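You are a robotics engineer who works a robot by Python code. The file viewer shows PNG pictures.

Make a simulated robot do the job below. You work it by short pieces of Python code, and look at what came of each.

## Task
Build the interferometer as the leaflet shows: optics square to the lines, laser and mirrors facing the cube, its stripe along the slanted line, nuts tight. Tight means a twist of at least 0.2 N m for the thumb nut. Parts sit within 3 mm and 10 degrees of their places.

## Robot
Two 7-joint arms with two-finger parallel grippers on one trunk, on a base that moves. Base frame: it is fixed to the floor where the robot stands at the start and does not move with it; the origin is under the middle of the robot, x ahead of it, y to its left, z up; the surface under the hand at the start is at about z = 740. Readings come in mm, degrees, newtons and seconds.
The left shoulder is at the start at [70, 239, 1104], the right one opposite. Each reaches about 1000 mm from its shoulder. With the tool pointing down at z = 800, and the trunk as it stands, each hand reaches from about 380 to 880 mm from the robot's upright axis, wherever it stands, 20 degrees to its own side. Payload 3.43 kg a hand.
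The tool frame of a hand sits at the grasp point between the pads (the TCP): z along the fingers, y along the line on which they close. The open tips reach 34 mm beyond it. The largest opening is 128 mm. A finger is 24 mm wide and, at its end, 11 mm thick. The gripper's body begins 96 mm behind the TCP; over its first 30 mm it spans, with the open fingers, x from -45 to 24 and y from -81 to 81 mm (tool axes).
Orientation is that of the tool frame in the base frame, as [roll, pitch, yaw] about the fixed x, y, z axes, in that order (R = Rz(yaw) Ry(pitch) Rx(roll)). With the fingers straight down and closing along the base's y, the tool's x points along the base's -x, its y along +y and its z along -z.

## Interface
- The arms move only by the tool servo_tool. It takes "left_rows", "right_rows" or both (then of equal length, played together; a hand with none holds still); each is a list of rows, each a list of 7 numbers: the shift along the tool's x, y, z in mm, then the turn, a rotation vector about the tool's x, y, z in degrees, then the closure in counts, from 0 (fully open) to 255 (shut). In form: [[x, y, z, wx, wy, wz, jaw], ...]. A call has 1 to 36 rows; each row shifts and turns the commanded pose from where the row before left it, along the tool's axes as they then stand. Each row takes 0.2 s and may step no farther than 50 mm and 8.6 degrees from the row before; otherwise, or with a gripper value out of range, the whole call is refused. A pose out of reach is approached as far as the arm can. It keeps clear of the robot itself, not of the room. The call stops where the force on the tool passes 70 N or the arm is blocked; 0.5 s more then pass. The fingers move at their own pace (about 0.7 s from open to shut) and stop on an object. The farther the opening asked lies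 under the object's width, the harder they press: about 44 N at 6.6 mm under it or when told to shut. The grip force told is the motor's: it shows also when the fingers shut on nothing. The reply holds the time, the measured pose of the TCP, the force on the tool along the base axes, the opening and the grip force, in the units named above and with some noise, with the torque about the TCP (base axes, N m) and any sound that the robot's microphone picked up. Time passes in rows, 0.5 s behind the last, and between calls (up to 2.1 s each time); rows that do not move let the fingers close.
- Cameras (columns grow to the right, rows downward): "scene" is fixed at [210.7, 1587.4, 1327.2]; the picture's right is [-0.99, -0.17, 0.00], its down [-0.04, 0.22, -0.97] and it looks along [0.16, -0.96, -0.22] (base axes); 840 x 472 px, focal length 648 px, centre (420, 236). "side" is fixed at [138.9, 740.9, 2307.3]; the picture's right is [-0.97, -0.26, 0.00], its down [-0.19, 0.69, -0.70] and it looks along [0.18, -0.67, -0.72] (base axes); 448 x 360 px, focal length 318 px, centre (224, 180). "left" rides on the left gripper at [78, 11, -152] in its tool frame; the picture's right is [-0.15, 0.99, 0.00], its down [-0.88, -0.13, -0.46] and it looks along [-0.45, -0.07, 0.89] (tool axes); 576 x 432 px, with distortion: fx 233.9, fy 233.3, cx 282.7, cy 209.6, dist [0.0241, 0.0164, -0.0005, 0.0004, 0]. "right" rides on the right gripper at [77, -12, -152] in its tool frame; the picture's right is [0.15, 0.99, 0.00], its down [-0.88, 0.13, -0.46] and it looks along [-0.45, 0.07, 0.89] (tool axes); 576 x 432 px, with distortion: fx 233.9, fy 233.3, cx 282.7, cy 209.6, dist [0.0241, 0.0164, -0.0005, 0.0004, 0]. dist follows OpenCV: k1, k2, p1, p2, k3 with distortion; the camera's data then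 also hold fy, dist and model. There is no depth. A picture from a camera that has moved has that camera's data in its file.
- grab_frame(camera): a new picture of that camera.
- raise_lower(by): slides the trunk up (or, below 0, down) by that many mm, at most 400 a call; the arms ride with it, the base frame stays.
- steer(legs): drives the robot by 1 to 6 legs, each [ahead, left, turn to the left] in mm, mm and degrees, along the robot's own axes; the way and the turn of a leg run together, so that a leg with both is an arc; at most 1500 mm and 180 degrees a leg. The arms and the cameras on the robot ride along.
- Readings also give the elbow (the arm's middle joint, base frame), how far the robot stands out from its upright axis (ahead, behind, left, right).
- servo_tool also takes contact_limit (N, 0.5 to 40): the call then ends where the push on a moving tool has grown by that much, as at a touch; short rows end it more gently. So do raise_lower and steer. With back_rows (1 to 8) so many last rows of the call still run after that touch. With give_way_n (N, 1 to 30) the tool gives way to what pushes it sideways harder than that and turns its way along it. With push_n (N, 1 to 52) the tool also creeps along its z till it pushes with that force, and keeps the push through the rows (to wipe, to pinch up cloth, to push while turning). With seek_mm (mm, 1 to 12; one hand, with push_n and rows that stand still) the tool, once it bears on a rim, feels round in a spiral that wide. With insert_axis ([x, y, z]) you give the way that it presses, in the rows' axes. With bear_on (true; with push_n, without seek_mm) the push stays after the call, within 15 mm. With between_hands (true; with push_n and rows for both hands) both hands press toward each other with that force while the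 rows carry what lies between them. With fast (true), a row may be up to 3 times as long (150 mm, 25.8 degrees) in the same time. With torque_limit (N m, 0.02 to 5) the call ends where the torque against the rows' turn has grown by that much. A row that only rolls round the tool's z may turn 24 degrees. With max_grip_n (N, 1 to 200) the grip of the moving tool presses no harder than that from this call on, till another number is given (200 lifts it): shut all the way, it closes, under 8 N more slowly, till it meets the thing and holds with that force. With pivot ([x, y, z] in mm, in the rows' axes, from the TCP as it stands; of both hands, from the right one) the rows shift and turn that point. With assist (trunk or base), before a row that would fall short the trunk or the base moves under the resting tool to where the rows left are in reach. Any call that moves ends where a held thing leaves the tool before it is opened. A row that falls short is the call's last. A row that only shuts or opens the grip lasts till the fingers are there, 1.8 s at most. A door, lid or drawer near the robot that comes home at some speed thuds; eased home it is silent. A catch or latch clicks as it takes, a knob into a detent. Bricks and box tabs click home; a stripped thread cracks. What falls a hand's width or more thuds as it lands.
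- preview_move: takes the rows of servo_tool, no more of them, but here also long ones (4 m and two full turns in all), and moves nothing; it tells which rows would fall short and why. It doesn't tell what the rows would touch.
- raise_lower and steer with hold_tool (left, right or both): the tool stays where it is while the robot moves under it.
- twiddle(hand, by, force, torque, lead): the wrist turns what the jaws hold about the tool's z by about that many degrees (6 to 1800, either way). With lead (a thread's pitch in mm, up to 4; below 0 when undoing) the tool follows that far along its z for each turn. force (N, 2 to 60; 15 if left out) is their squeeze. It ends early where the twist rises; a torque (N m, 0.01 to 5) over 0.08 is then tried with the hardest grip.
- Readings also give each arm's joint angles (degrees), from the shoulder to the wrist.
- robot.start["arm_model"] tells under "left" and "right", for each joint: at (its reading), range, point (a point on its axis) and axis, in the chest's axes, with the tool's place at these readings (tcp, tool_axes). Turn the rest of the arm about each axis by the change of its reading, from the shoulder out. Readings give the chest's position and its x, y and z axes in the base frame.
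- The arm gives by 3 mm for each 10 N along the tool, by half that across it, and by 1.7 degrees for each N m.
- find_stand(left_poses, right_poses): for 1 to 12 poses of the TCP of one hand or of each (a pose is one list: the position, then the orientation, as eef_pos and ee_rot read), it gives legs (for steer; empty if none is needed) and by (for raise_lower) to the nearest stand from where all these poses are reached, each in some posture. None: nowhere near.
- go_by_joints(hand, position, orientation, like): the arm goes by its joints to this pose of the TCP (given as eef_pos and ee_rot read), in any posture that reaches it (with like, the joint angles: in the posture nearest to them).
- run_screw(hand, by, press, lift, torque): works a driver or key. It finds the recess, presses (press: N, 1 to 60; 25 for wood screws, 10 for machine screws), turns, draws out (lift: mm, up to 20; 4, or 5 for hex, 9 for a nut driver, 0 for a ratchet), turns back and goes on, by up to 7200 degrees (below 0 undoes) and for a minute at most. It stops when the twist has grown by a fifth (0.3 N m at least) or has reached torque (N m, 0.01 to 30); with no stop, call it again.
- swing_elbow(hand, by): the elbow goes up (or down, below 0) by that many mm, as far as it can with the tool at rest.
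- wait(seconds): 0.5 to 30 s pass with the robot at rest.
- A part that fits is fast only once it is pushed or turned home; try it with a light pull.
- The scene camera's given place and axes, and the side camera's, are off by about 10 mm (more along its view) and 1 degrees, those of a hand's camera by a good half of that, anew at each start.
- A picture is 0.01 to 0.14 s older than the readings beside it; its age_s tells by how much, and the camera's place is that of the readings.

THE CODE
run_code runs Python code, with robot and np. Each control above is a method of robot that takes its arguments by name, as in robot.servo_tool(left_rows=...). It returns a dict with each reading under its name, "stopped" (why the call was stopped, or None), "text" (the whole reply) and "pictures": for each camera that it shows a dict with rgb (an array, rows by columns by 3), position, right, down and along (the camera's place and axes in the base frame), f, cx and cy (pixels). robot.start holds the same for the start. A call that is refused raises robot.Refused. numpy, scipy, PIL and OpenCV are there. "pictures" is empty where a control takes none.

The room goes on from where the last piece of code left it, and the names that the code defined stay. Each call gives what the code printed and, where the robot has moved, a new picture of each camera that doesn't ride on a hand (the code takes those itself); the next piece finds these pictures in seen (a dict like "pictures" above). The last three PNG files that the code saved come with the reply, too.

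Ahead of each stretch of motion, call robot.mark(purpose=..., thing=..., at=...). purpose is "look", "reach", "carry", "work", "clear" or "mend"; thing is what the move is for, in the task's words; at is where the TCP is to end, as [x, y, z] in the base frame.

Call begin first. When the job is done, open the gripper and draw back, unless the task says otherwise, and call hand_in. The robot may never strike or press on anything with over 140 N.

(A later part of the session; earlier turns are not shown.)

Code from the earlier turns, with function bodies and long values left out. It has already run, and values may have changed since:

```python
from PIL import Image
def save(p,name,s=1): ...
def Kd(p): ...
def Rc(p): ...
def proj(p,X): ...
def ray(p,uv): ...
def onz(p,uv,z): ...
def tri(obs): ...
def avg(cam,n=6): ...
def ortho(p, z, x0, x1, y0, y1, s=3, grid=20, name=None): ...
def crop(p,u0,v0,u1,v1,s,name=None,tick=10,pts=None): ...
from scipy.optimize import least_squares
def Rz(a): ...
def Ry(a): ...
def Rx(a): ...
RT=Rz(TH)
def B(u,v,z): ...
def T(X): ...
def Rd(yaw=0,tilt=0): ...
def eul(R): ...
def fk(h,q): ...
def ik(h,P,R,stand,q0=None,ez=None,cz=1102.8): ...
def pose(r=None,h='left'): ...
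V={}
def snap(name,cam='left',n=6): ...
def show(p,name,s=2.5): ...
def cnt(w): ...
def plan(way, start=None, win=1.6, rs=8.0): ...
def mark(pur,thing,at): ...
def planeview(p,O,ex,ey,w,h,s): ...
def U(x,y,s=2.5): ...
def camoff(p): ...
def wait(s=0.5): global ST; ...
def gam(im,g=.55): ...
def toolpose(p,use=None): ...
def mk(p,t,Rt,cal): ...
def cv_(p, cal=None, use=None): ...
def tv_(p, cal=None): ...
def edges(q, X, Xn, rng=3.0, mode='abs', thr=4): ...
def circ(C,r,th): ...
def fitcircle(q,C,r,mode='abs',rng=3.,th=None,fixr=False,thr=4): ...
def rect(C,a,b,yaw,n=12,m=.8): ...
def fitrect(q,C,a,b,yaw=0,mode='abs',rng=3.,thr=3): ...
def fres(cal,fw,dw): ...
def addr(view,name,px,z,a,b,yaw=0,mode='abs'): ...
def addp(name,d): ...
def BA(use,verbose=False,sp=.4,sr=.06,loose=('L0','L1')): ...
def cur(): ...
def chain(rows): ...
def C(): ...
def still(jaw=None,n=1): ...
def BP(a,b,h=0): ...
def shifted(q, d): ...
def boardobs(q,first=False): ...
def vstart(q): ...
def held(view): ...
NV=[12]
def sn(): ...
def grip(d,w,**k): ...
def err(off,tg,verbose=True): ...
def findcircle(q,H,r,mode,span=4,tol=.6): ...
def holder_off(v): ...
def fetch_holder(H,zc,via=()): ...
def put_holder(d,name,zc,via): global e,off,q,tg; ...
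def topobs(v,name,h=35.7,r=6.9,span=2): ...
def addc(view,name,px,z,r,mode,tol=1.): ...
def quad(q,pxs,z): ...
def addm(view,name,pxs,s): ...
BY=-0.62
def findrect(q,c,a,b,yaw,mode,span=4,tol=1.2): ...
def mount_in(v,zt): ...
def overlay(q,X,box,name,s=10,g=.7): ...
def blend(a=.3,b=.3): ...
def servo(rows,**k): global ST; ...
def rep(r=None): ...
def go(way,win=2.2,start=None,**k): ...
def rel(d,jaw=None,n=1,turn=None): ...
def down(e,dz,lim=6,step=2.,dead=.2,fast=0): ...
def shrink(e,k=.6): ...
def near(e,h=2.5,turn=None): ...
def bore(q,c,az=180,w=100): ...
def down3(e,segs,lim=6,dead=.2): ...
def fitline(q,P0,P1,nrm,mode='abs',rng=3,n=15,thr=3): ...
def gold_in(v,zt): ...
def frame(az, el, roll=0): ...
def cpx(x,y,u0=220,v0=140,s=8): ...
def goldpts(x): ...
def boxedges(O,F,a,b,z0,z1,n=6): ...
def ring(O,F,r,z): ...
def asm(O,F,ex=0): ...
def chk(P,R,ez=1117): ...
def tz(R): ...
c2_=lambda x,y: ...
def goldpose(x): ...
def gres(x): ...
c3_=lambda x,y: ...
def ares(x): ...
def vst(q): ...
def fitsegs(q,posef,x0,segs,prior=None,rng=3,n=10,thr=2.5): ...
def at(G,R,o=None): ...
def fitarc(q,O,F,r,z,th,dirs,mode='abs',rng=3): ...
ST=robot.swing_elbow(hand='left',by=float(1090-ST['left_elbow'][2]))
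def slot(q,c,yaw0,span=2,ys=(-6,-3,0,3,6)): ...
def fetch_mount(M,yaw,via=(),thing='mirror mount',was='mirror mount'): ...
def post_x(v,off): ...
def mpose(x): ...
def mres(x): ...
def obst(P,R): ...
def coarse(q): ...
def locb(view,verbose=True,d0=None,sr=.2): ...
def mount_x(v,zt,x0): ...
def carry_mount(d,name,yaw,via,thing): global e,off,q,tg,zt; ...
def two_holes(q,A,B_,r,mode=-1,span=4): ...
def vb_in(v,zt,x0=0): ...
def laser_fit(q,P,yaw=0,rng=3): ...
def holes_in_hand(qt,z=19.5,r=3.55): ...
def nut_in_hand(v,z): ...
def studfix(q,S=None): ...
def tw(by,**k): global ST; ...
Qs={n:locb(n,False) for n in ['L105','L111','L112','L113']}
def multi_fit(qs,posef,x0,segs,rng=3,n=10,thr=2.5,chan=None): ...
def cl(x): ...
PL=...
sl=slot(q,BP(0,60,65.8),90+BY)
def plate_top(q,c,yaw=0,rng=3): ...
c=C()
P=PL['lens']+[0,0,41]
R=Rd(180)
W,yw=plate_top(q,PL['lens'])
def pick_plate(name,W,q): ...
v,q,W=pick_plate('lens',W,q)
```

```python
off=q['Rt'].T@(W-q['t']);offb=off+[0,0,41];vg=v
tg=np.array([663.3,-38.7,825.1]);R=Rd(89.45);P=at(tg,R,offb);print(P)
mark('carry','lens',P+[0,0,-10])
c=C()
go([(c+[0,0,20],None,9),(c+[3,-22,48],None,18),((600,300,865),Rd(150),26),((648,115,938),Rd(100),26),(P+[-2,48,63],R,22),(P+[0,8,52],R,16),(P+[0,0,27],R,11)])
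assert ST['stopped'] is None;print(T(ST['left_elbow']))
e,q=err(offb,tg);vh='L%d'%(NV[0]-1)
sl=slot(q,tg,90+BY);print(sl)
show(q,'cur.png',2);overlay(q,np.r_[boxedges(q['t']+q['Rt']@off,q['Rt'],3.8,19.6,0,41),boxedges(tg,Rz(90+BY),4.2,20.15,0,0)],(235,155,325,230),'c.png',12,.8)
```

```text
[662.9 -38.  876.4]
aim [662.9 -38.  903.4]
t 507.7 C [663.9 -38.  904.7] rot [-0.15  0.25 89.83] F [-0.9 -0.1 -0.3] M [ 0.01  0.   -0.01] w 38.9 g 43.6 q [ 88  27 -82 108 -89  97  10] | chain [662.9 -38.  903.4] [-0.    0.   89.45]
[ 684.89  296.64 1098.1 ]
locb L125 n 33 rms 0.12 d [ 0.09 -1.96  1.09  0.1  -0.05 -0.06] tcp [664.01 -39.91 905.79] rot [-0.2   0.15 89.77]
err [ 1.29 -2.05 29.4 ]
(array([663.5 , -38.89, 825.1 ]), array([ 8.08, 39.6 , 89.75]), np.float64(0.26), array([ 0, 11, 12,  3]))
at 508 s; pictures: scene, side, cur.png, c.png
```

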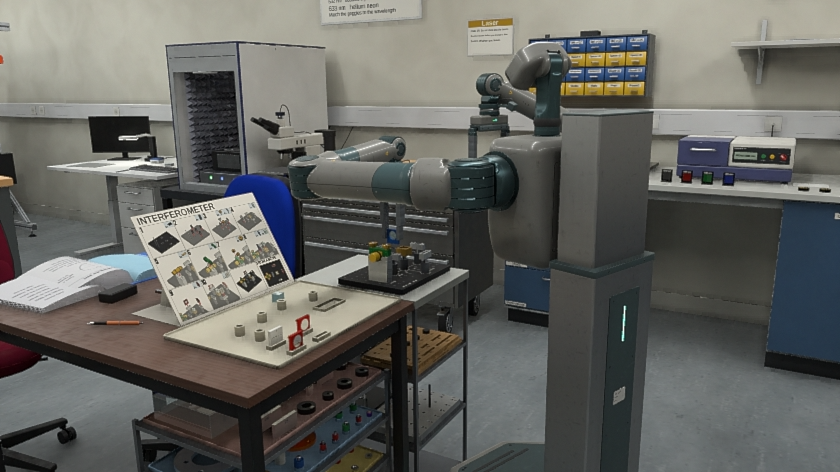

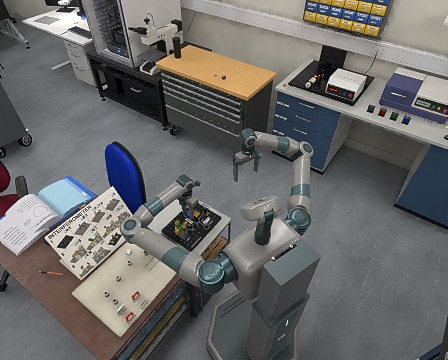

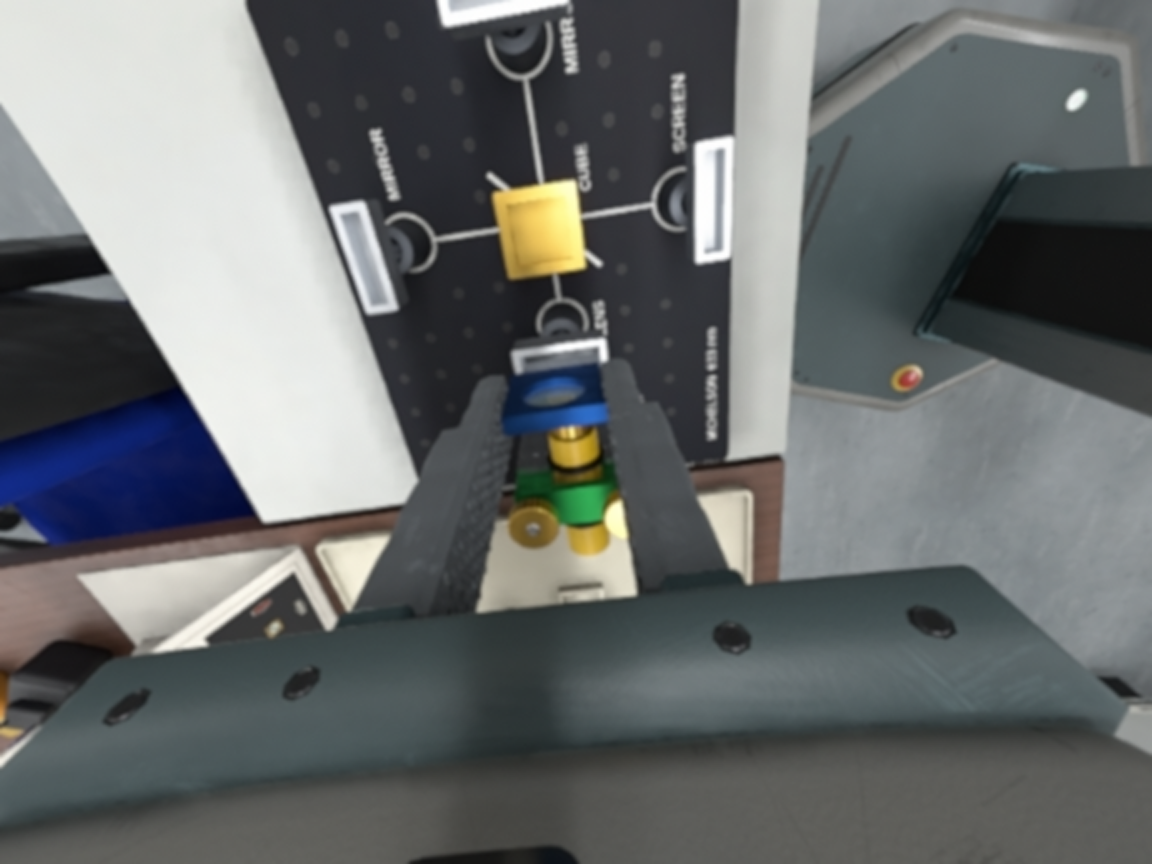

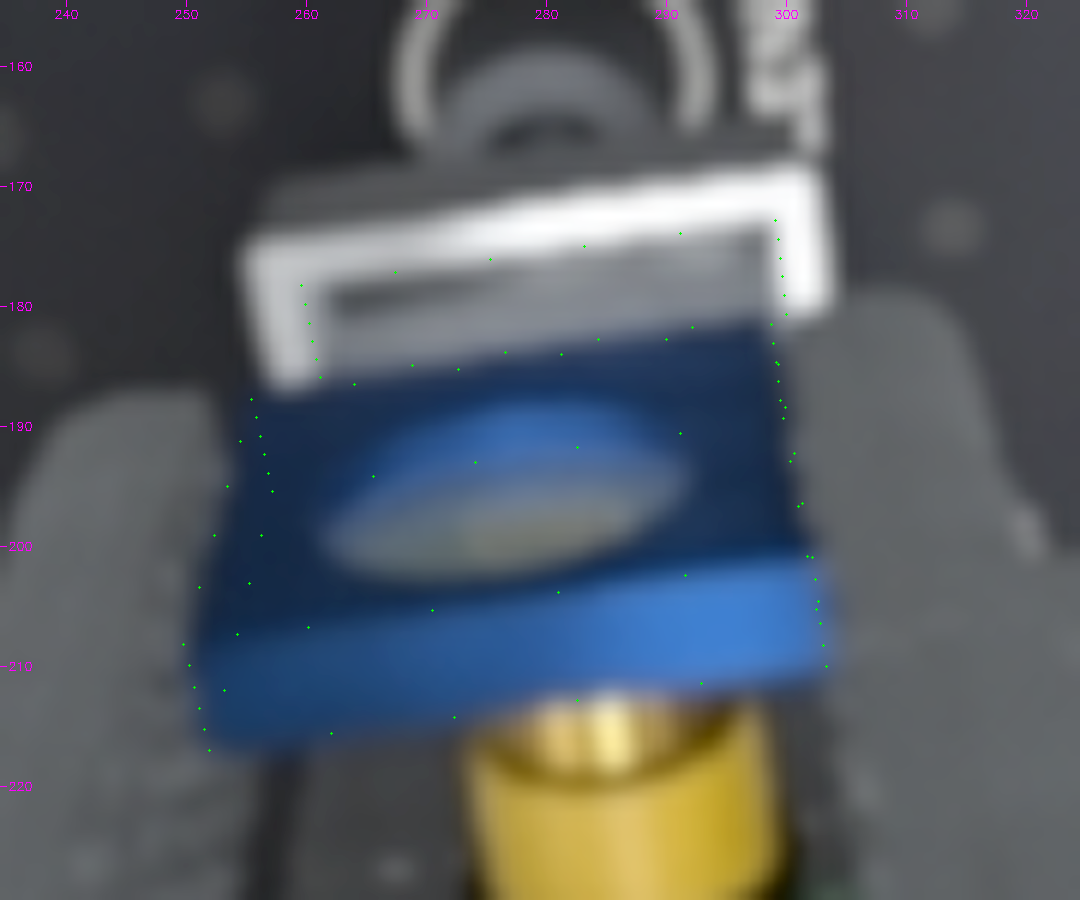

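```python
def line_x(q,O,F,x0,z,half=16,rng=2,thr=2):
    # edge along local y at local (x0,z): returns x and angle
    x=np.array([x0,0.]);ys=np.linspace(-half,half,17)
    Wp=lambda x,dy=0:O+np.c_[x[0]-np.radians(x[1])*(ys+dy),ys+dy,np.full(len(ys),z)]@F.T
    for it in range(3):
        m,nn,ok=edges(q,Wp(x),Wp(x,.1),rng if it==0 else 1.2,'abs',thr)
        s=least_squares(lambda x:((proj(q,Wp(x))-m)*nn).sum(1)*ok,x,loss='soft_l1',f_scale=.2);x=s.x
    return x.round(2),round(s.fun.std(),2),int(ok.sum())
def plate_in_hand(v,off,H=41):
    qt=tv_(v);I=np.eye(3);O=np.zeros(3)
    r=[line_x(qt,O,I,off[0]+3.8,off[2]+H),line_x(qt,O,I,off[0]+3.8,off[2]),line_x(qt,O,I,off[0]-3.8,off[2])];print('bottom,topnear,topfar',r);return r
plate_in_hand(vh,off);plate_in_hand(vg,off)
F=RT.T@Rd(89.5)
print('slot near, outer',line_x(q,tg,F,4.2,0),line_x(q,tg,F,8,0,21))
q121=locb('L121',False);print([line_x(q121,tg,F,x_,0) for x_ in (8,4.2,-4.2,-8)])
for n in ('L117','L119','L112','L100'): print(n,slot(locb(n,False),tg,89.5))
for k,(a,b,y) in dict(m1=(82,0,0),screen=(-76,0,0)).items(): print(k,slot(q,BP(a,b,65.8),y+BY))
```

```text
bottom,topnear,topfar [(array([ 5.25, -0.05]), np.float64(0.08), 17), (array([ 4.41, -0.48]), np.float64(0.1), 17), (array([-3.47, -0.21]), np.float64(0.24), 17)]
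bottom,topnear,topfar [(array([ 2.58, -0.47]), np.float64(0.08), 15), (array([ 4.68, -0.47]), np.float64(0.15), 9), (array([-3.18, -0.12]), np.float64(0.16), 17)]
slot near, outer (array([ 4.23, -0.23]), np.float64(0.06), 17) (array([ 8.56, -0.23]), np.float64(0.1), 17)
[(array([ 8.  , -0.32]), np.float64(0.2), 17), (array([4.01, 0.22]), np.float64(0.11), 17), (array([-4.68, -0.24]), np.float64(0.1), 17), (array([-8.39, -0.59]), np.float64(0.14), 17)]
L117 (array([664.03, -38.47, 825.1 ]), array([ 7.83, 39.53, 89.95]), np.float64(0.09), array([12, 12, 12, 12]))
L119 (array([664.03, -38.54, 825.1 ]), array([ 8.03, 39.66, 89.5 ]), np.float64(0.05), array([12, 12, 12, 12]))
L112 (array([663.46, -38.14, 825.1 ]), array([ 8.19, 40.16, 89.42]), np.float64(0.13), array([ 8, 12, 12,  0]))
L100 (array([663.54, -38.19, 825.1 ]), array([ 8.34, 40.36, 89.04]), np.float64(0.18), array([ 6, 12, 10,  0]))
m1 (array([744.28, -99.63, 825.1 ]), array([ 8.39, 40.41, -0.6 ]), np.float64(0.07), array([12, 12, 12, 12]))
screen (array([585.9 , -98.97, 825.1 ]), array([ 7.94, 40.34, -0.96]), np.float64(0.13), array([ 1, 12, 12, 12]))
at 508 s; pictures: none, as the robot has not moved
```

```python
offb=np.array([1.1,-.1,51.8]);tg=np.array([663.55,-38.6,825.1])
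e=q['t']+q['Rt']@offb-tg;print(e)
near(shrink(e),2.5,turn=(0,0,-.15));assert ST['stopped'] is None
e,q=err(offb,tg)
def shot(q,name,yaw=90): overlay(q,np.r_[boxedges(tg,Rz(yaw+BY),4.2,20.15,0,0),boxedges(tg,Rz(yaw+BY),8,24,0,0)],(235,160,325,230),name,11,.8)
shot(q,'c.png')
if np.linalg.norm(e[:2])<1.3:
    down3(shrink(e),[(e[2]+2,.9),(5,1.7),(6,1.2)],3.5,dead=.25)
    e,q=err(offb,tg);shot(q,'d.png')
```

```text
[ 0.73 -2.55 28.89]
t 508.7 C [663.1 -35.8 879. ] rot [-0.09  0.1  89.35] F [-0.1 -0.6 -0.6] M [-0.01 -0.04 -0.01] w 38.9 g 44.2 q [ 86  27 -83 108 -92  96   9] | chain [662.6 -36.  877.4] [-0.04  0.06 89.39]
locb L126 n 30 rms 0.09 d [ 0.62 -1.62 -0.56  0.06  0.   -0.05] tcp [663.68 -37.44 878.42] rot [-0.08  0.04 89.3 ]
err [0.29 0.02 1.53]
t 511.7 C [661.8 -36.4 862.8] rot [-0.01 -0.01 89.33] F [-0.7 -0.2 -0.4] M [0.02 0.02 0.02] w 38.9 g 44.0 q [ 85  27 -84 108 -93  95   9] | chain [662.8 -36.  862.8] [-0.05  0.07 89.38]
locb L127 n 29 rms 0.1 d [ 1.48 -1.33  1.38  0.06 -0.06 -0.  ] tcp [663.3  -37.69 864.2 ] rot [-0.07 -0.07 89.33]
err [ -0.1   -0.13 -12.7 ]
at 512 s; pictures: scene, side, c.png, d.png
```

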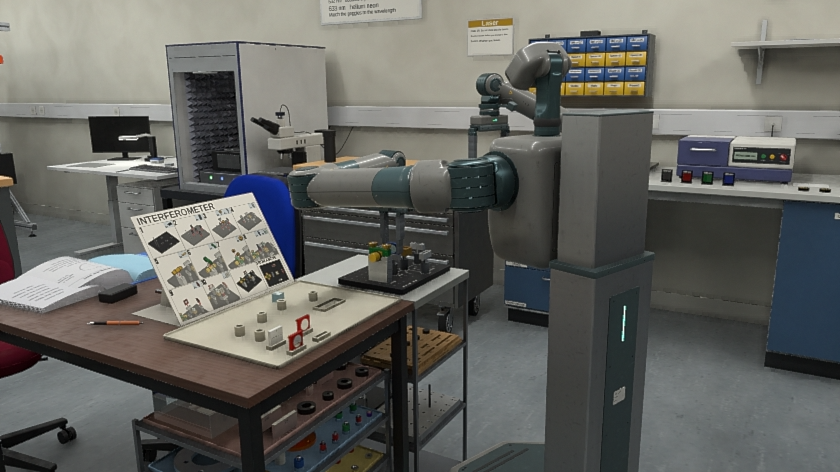

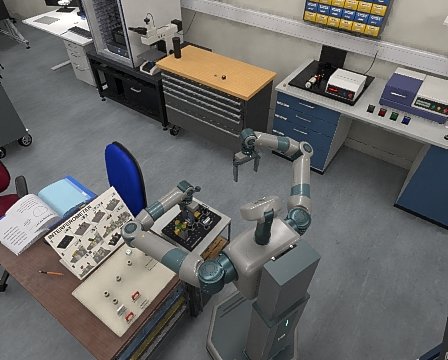

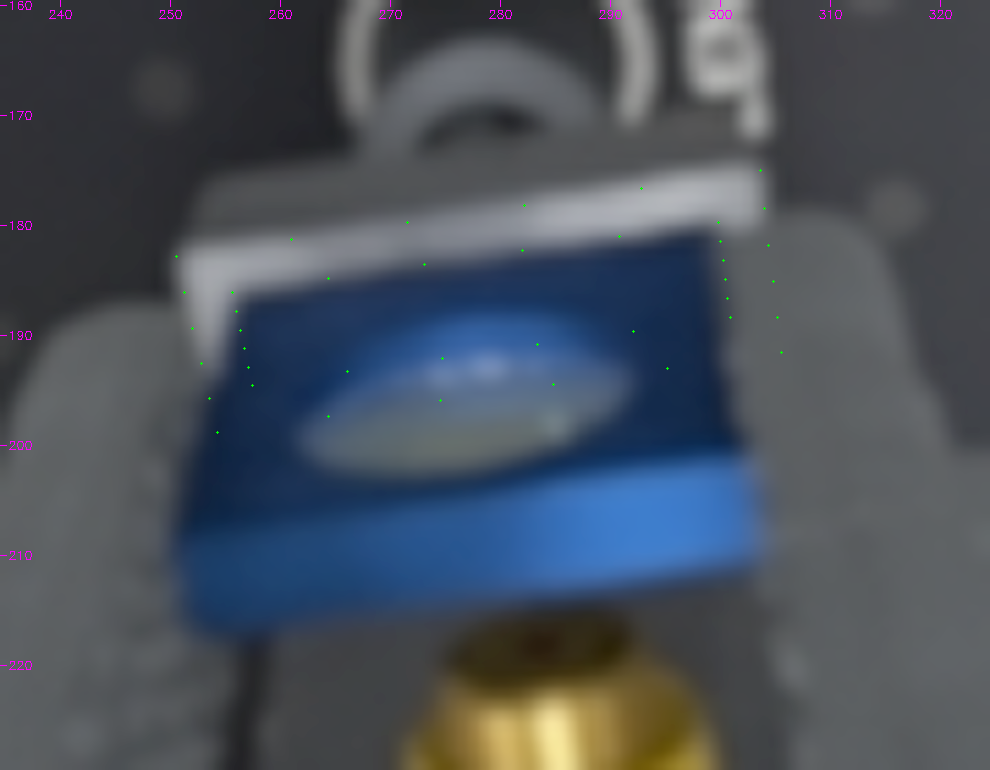

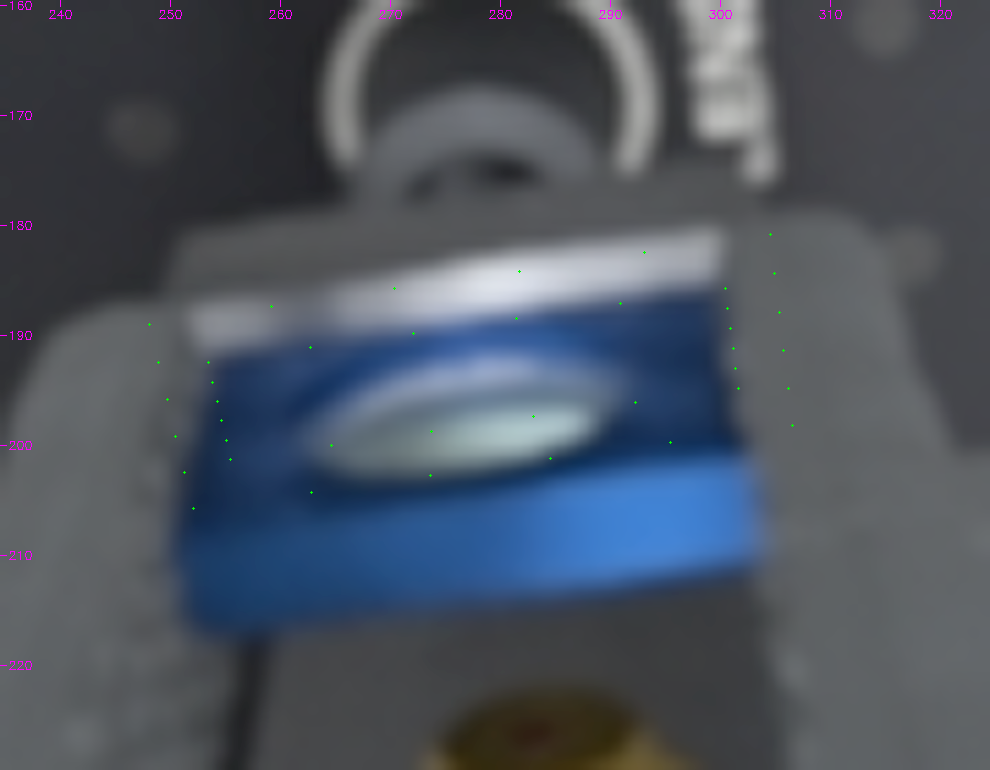

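```python
servo(rel((0,0,-3.6),n=4),contact_limit=3)
e,q=err(offb,tg);shot(q,'d.png');plate_in_hand('L%d'%(NV[0]-1),off)
# cube on the tray from stored views
Image.fromarray(np.hstack([ortho(qq,768,805,860,262,318,6,10) for qq in (Qs['L112'],cv_('L114'),cv_('L65'),locb('L100',False))])).save('c.png')
print(findrect(q,BP(-.1,-1,70.2),36,36,BY,1,2,1.5),findrect(locb('L125',False),BP(-.1,-1,70.2),36,36,BY,1,2,1.5),findrect(locb('L117',False),BP(-.1,-1,70.2),36,36,BY,1,2,1.5))
```

```text
t 513.2 C [661.7 -35.9 859.9] rot [-0.07  0.01 89.31] F [0.4 0.1 0.1] M [-0.03  0.02  0.  ] w 38.9 g 44.2 q [ 85  28 -84 108 -93  95   9] | chain [662.5 -36.1 859.2] [-0.04  0.05 89.37]
   > stopped in row 4 (left hand): the force on the tool changed by as much as was asked; the commanded pose now lies on the row's line, as far along as the tool got
locb L128 n 28 rms 0.1 d [ 1.53 -1.12  1.69  0.03  0.03  0.02] tcp [663.23 -37.01 861.59] rot [-0.04 -0.01 89.33]
err [ -0.2    0.5  -15.31]
bottom,topnear,topfar [(array([ 4.45, -0.51]), np.float64(0.09), 17), (array([ 4.33, -0.8 ]), np.float64(0.19), 17), (array([-3.36,  0.7 ]), np.float64(0.19), 17)]
(array([ 662.11, -100.04,  829.5 ]), array([36.  , 36.15, -0.85]), np.float64(0.29), array([11, 12, 12, 11])) (array([ 662.19, -100.01,  829.5 ]), array([36.21, 36.35, -0.63]), np.float64(0.17), array([11, 12, 11, 11])) (array([662.72, -99.21, 829.5 ]), array([36.77, 36.73, -0.61]), np.float64(0.08), array([12, 12, 12, 12]))
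at 513 s; pictures: scene, side, d.png, c.png
```

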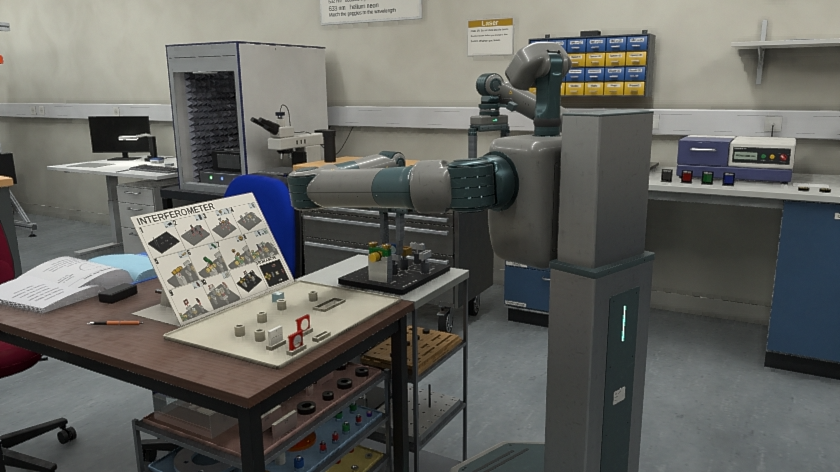

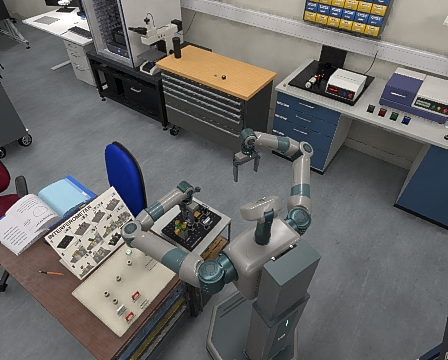

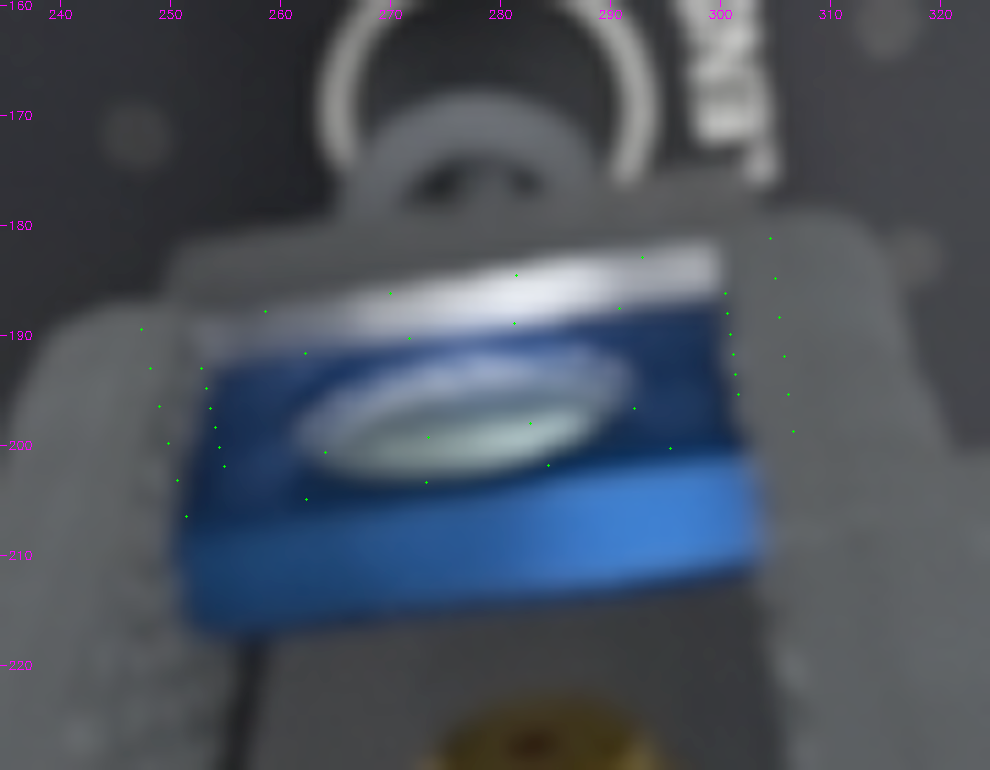

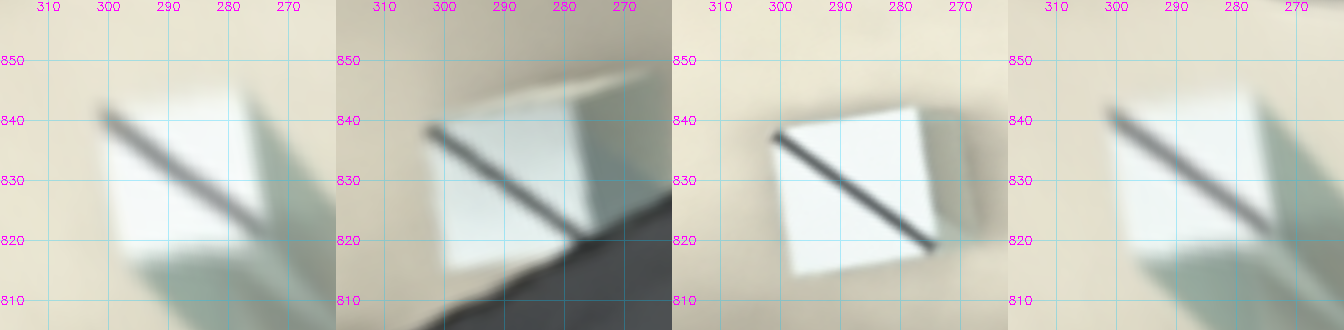

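```python
CU=np.array([828.8,287.8,769.]);c=C();mark('clear','lens',c+[0,0,60])
servo(still(cnt(50)))
P=CU+[0,0,41];R=Rd(98.7)
mark('reach','cube',P)
go([(c+[0,0,48],None,16,cnt(50)),(c+[30,30,66],Rd(90),30,cnt(50)),((760,130,915),Rd(94),40,cnt(48)),(P+[-8,-18,32],R,38,cnt(46)),(P,R,16,cnt(46))])
assert ST['stopped'] is None;print(T(ST['left_elbow']))
def cube_top(q,c,yaw,rng=3):
    h=12.5;segs=[((h,-8,0),(h,8,0)),((-h,-8,0),(-h,8,0)),((-8,h,0),(8,h,0)),((-8,-h,0),(8,-h,0))]
    x=fitsegs(q,lambda x:(np.array([x[0],x[1],c[2]]),Rz(x[2])),[c[0],c[1],yaw],segs,rng=rng,thr=1.2)
    return np.array([x[0],x[1],c[2]]),x[2]
v=sn();q=cv_(v);W,yw=cube_top(q,CU,8.7);print(W-q['t'],yw)
show(q,'cur.png',2);overlay(q,boxedges(W,Rz(yw),12.5,12.5,0,-25),(235,155,325,225),'c.png',11,1)
```

```text
t 513.8 C [662.2 -34.3 862. ] rot [-0.01  0.04 89.34] F [-0.6 -0.  -0.1] M [0.   0.   0.03] w 49.6 g 0.0 q [ 85  28 -84 108 -93  95   9] | chain [661.7 -35.9 859.9] [-0.05  0.04 89.35]
   > left_mean force: [-0.25, 0.21, 0.23]
aim [828.8 287.8 810. ]
t 518.6 C [828.5 284.5 810. ] rot [-0.04  0.2  98.68] F [-0.5  0.2  0.3] M [ 0.02 -0.02 -0.02] w 46.6 g 0.1 q [ 80  61 -82  95 -95  88 -28] | chain [828.8 287.8 810. ] [ 0.  -0.  98.7]
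[ 595.1   535.63 1058.4 ]
fit [829.64 286.81   8.9 ] res [-0.41  0.31  0.36 -0.26] [ 9 10 10 10]
[  1.17   2.3  -41.04] 8.901550949106598
at 519 s; pictures: scene, side, cur.png, c.png
```

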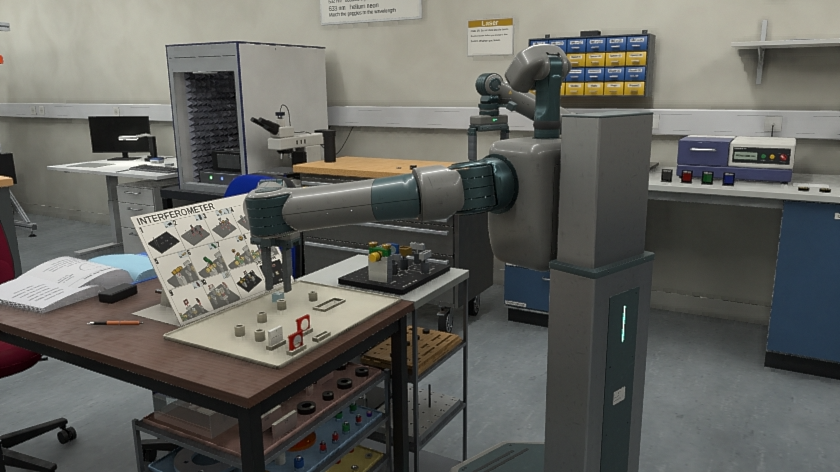

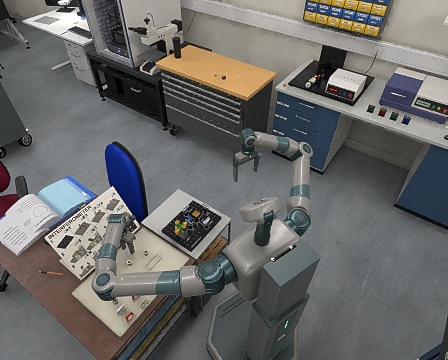

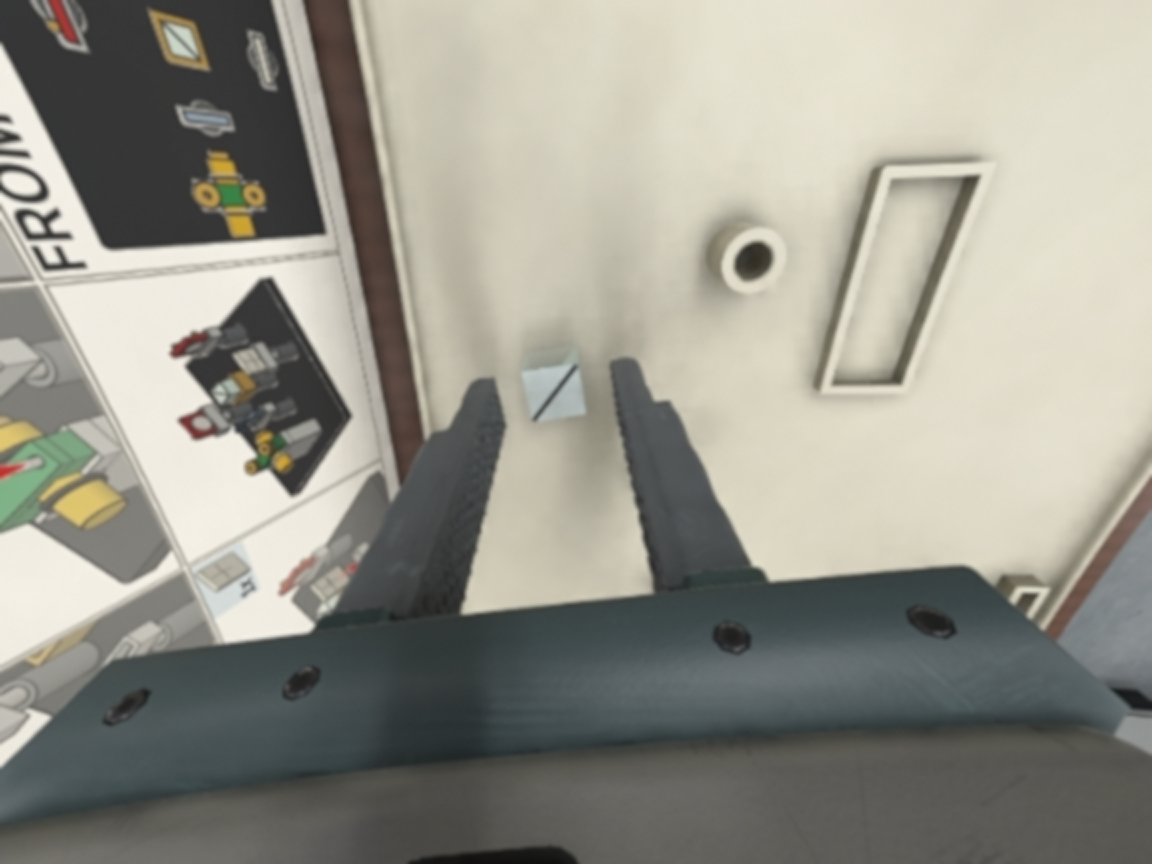

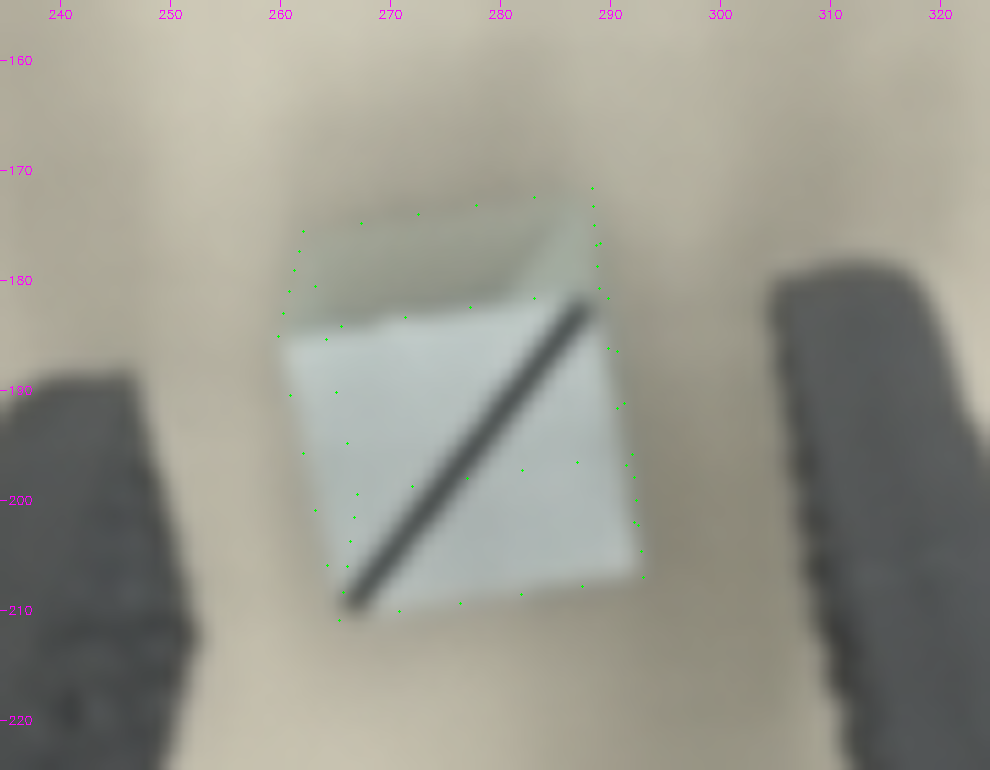

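```python
d=W-q['t'];h=-d[2]-20.3;mark('reach','cube',W+[0,0,20.3])
servo(rel((d[0]*.6,d[1]*.6,-h*.4),cnt(42),turn=(0,0,.15))+rel((0,0,-h*.42),cnt(37))+rel((0,0,-h*.18),cnt(33)));assert ST['stopped'] is None
q=cv_(sn());W,yw=cube_top(q,W,yw);d=W-q['t'];dt=q['Rt'].T@d;print(d,dt,yw)
if abs(dt[1])>1.5 or abs(dt[0])>2 or not 19<dt[2]<22.5: grip((d[0]*.55,d[1]*.55,(20.5-dt[2])*.55),33)
else: servo(still(255))
v=sn();q=cv_(v);W,yw=cube_top(q,W,yw);off=q['Rt'].T@(W-q['t']);print(off,yw)
overlay(q,boxedges(W,Rz(yw),12.5,12.5,0,-25),(235,165,325,235),'c.png',11,1)
```

```text
t 519.7 C [830.1 286.6 789.2] rot [ 0.11  0.13 98.65] F [-0.7 -0.3 -0.1] M [ 0.01 -0.01  0.02] w 32.7 g 0.0 q [ 78  61 -83  94 -96  86 -29] | chain [829.4 288.2 789.3] [-0.01  0.05 98.84]
fit [830.35 287.57   9.06] res [ 0.27 -0.18  0.35 -0.34] [10 10  9 10]
[  0.2    0.99 -20.21] [-1.   -0.39 20.2 ] 9.064959811925018
t 520.3 C [830.1 286.3 789. ] rot [ 0.16  0.11 98.65] F [-0.4  0.1  0.2] M [-0.01 -0.01  0.  ] w 23.7 g 44.3 q [ 78  61 -83  94 -96  86 -29] | chain [829.6 287.7 789.3] [ 0.02  0.07 98.8 ]
   > left_mean force: [-0.02, 0.1, -0.04]
fit [829.87 287.13   9.66] res [-0.33  1.18  0.28 -0.13] [10  6  9  9]
[-0.87  0.06 20.02] 9.663687296444403
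at 520 s; pictures: scene, side, c.png
```

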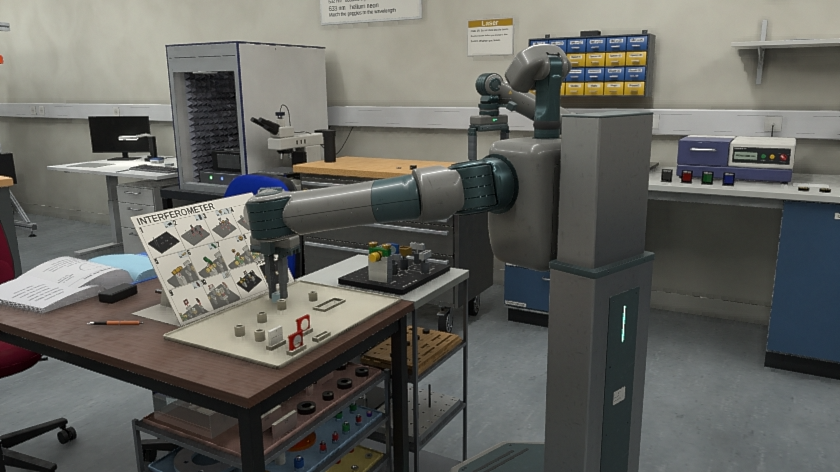

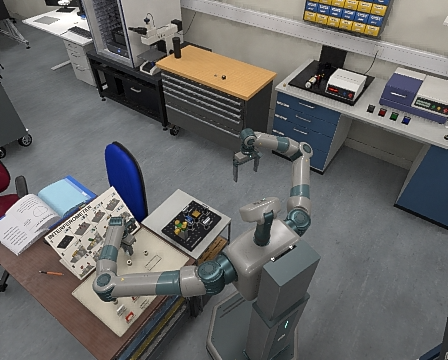

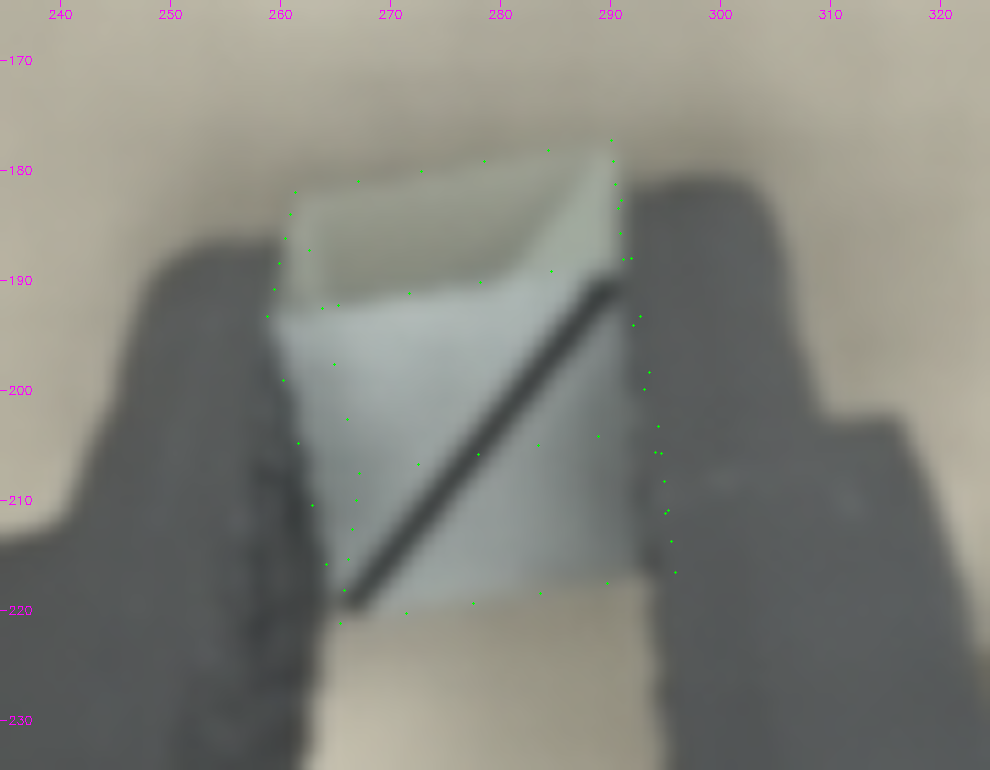

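```python
off=np.array([-.9,-.1,20.4]);offb=off+[0,0,24.4];vg=v
tg=np.array([662.45,-99.7,829.5]);R=Rd(179.2);P=at(tg,R,offb);print(P)
mark('carry','cube',P+[0,0,-6.5])
c=C()
go([(c+[0,0,20],None,10),(c+[-6,-28,48],Rd(102),18),((785,120,880),Rd(135),26),((748,-20,903),Rd(168),26),(P+[45,8,29],R,20),(P+[8,0,27],R,16),(P+[0,0,20],R,10)])
assert ST['stopped'] is None;print(T(ST['left_elbow']))
e,q=err(offb,tg);vh='L%d'%(NV[0]-1)
for vv in (vg,vh):
    qt=tv_(vv);I=np.eye(3);O=np.zeros(3);print([line_x(qt,O,I,off[0]+a,off[2]+b,8) for a,b in ((12.2,24.4),(12.2,0),(-12.2,0))])
F=RT.T@Rd(179.38);print('rim',line_x(q,tg,F,18,0,15),line_x(q,tg,F,13,0,10))
show(q,'cur.png',2);overlay(q,np.r_[boxedges(q['t']+q['Rt']@off,q['Rt'],12.2,12.2,0,24.4),boxedges(tg,Rz(BY),18,18,0,0)],(235,150,325,230),'c.png',11,.9)
```

```text
[663.35 -99.81 874.3 ]
aim [663.35 -99.81 894.3 ]
t 526.5 C [ 663.9 -101.2  895.2] rot [  0.01  -0.12 179.25] F [0.7 0.4 0.8] M [-0.    0.01 -0.04] w 23.7 g 43.9 q [ 87  19 -81  99 -92  98  99] | chain [663.3 -99.8 894.3] [  0.    0.  179.2]
[ 684.8  234.9 1084.5]
locb L132 n 36 rms 0.11 d [ 2.69 -0.43 -0.5   0.13  0.06 -0.01] tcp [ 666.56 -101.63  894.66] rot [ -0.12  -0.18 179.24]
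err [ 3.07 -1.73 20.36]
[(array([11.25, -2.68]), np.float64(0.09), 17), (array([11.34, -2.53]), np.float64(0.26), 15), (array([-13.31,   1.06]), np.float64(0.11), 16)]
[(array([11.57, -0.71]), np.float64(0.07), 17), (array([12.24,  1.25]), np.float64(0.13), 17), (array([-13.74,   0.32]), np.float64(0.15), 17)]
rim (array([18.35, -0.2 ]), np.float64(0.17), 17) (array([13.49,  0.68]), np.float64(0.4), 17)
at 527 s; pictures: scene, side, cur.png, c.png
```

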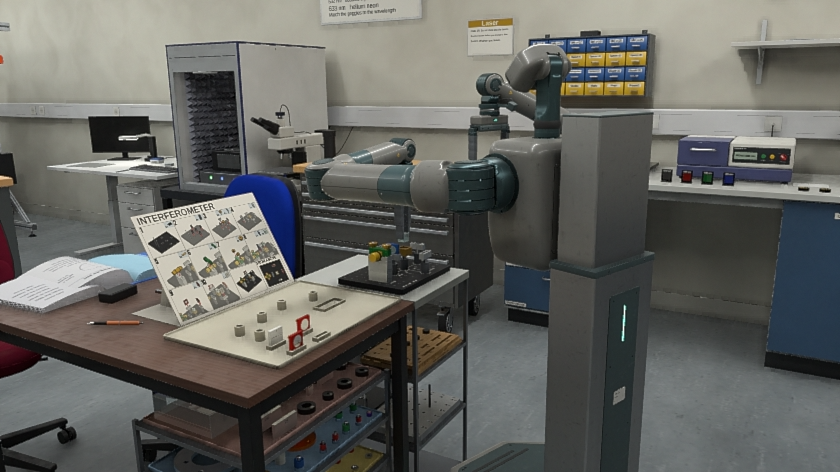

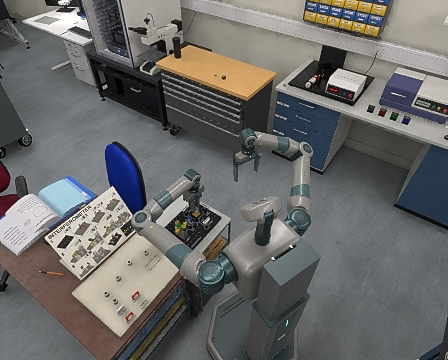

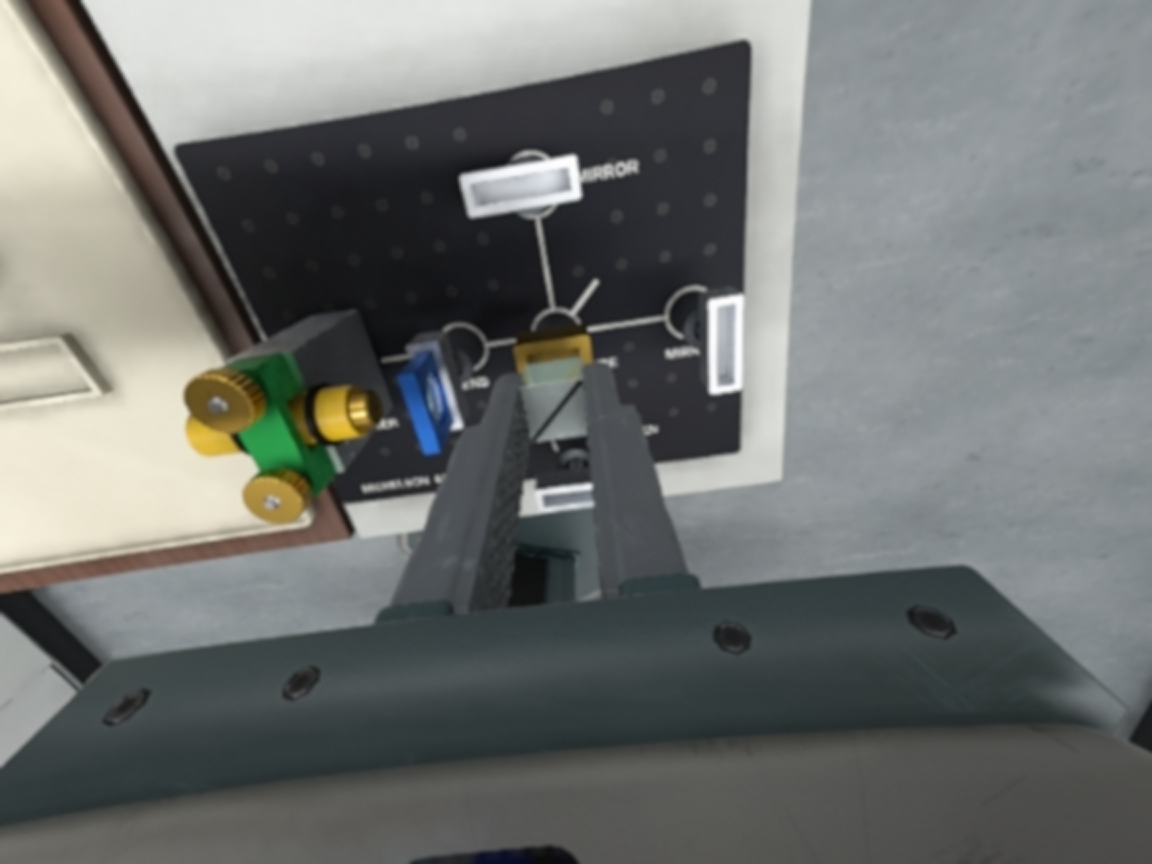

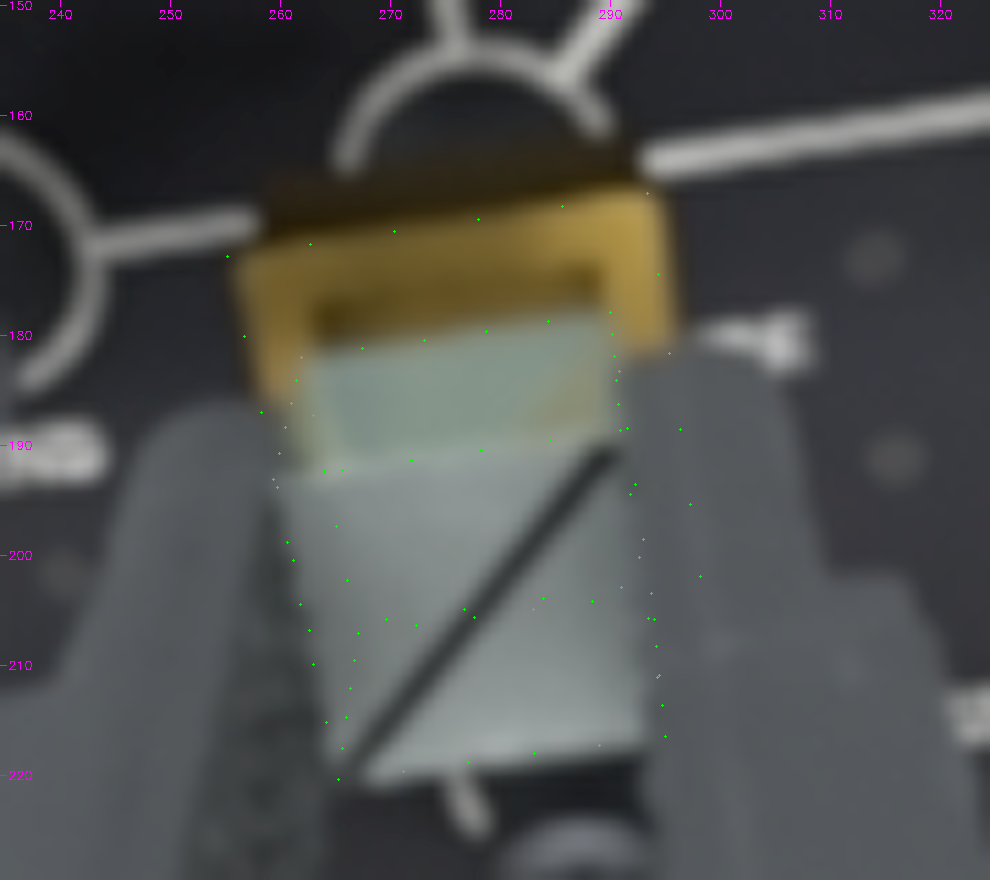

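```python
F2=RT.T@Rd(89.38)
a=line_x(q,tg+[12,0,0],F2,18,0,4)[0][0];b=line_x(q,tg+[12,0,0],F2,-18,0,4)[0][0];print(a,b)
tg=tg+[.15,-np.clip((a+b)/2,0,1),0];print(tg)
e=q['t']+q['Rt']@offb-tg
near(shrink(e),2.5);assert ST['stopped'] is None
e,q=err(offb,tg)
overlay(q,boxedges(tg,Rz(BY),18,18,0,0),(235,155,325,230),'c.png',10,.9)
if np.linalg.norm(e[:2])<1.3:
    down3(shrink(e),[(e[2]+2,.9),(7.5,1.1)],3.5,dead=.25)
    e,q=err(offb,tg);overlay(q,boxedges(tg,Rz(BY),18,18,0,0),(235,155,325,230),'d.png',10,.9)
```

```text
18.97 -17.42
[ 662.6  -100.47  829.5 ]
t 527.5 C [662.5 -99.7 876.4] rot [ -0.03  -0.09 179.17] F [-0.2  0.5 -0.3] M [0.03 0.   0.03] w 23.7 g 43.6 q [ 86  19 -82 100 -93  97  99] | chain [661.2 -99.5 876.7] [  0.    -0.03 179.21]
locb L133 n 37 rms 0.09 d [ 0.98 -0.28  0.67  0.02  0.05  0.06] tcp [ 663.5 -100.   877.1] rot [ -0.05  -0.14 179.23]
err [-0.11  0.63  2.81]
t 530.7 C [ 661.7 -100.8  869.3] rot [ -0.05  -0.08 179.23] F [ 0.1 -0.3 -0.3] M [-0.05 -0.02 -0.01] w 23.7 g 44.0 q [ 85  19 -82 100 -94  97  99] | chain [661.6 -99.9 863.8] [ -0.01  -0.05 179.2 ]
   > stopped in row 13 (left hand): the force on the tool changed by as much as was asked; the commanded pose now lies on the row's line, as far along as the tool got
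locb L134 n 38 rms 0.07 d [1.76 0.48 0.35 0.02 0.12 0.  ] tcp [ 663.42 -100.34  869.66] rot [ -0.06  -0.19 179.23]
err [-0.23  0.3  -4.63]
at 531 s; pictures: scene, side, c.png, d.png
```

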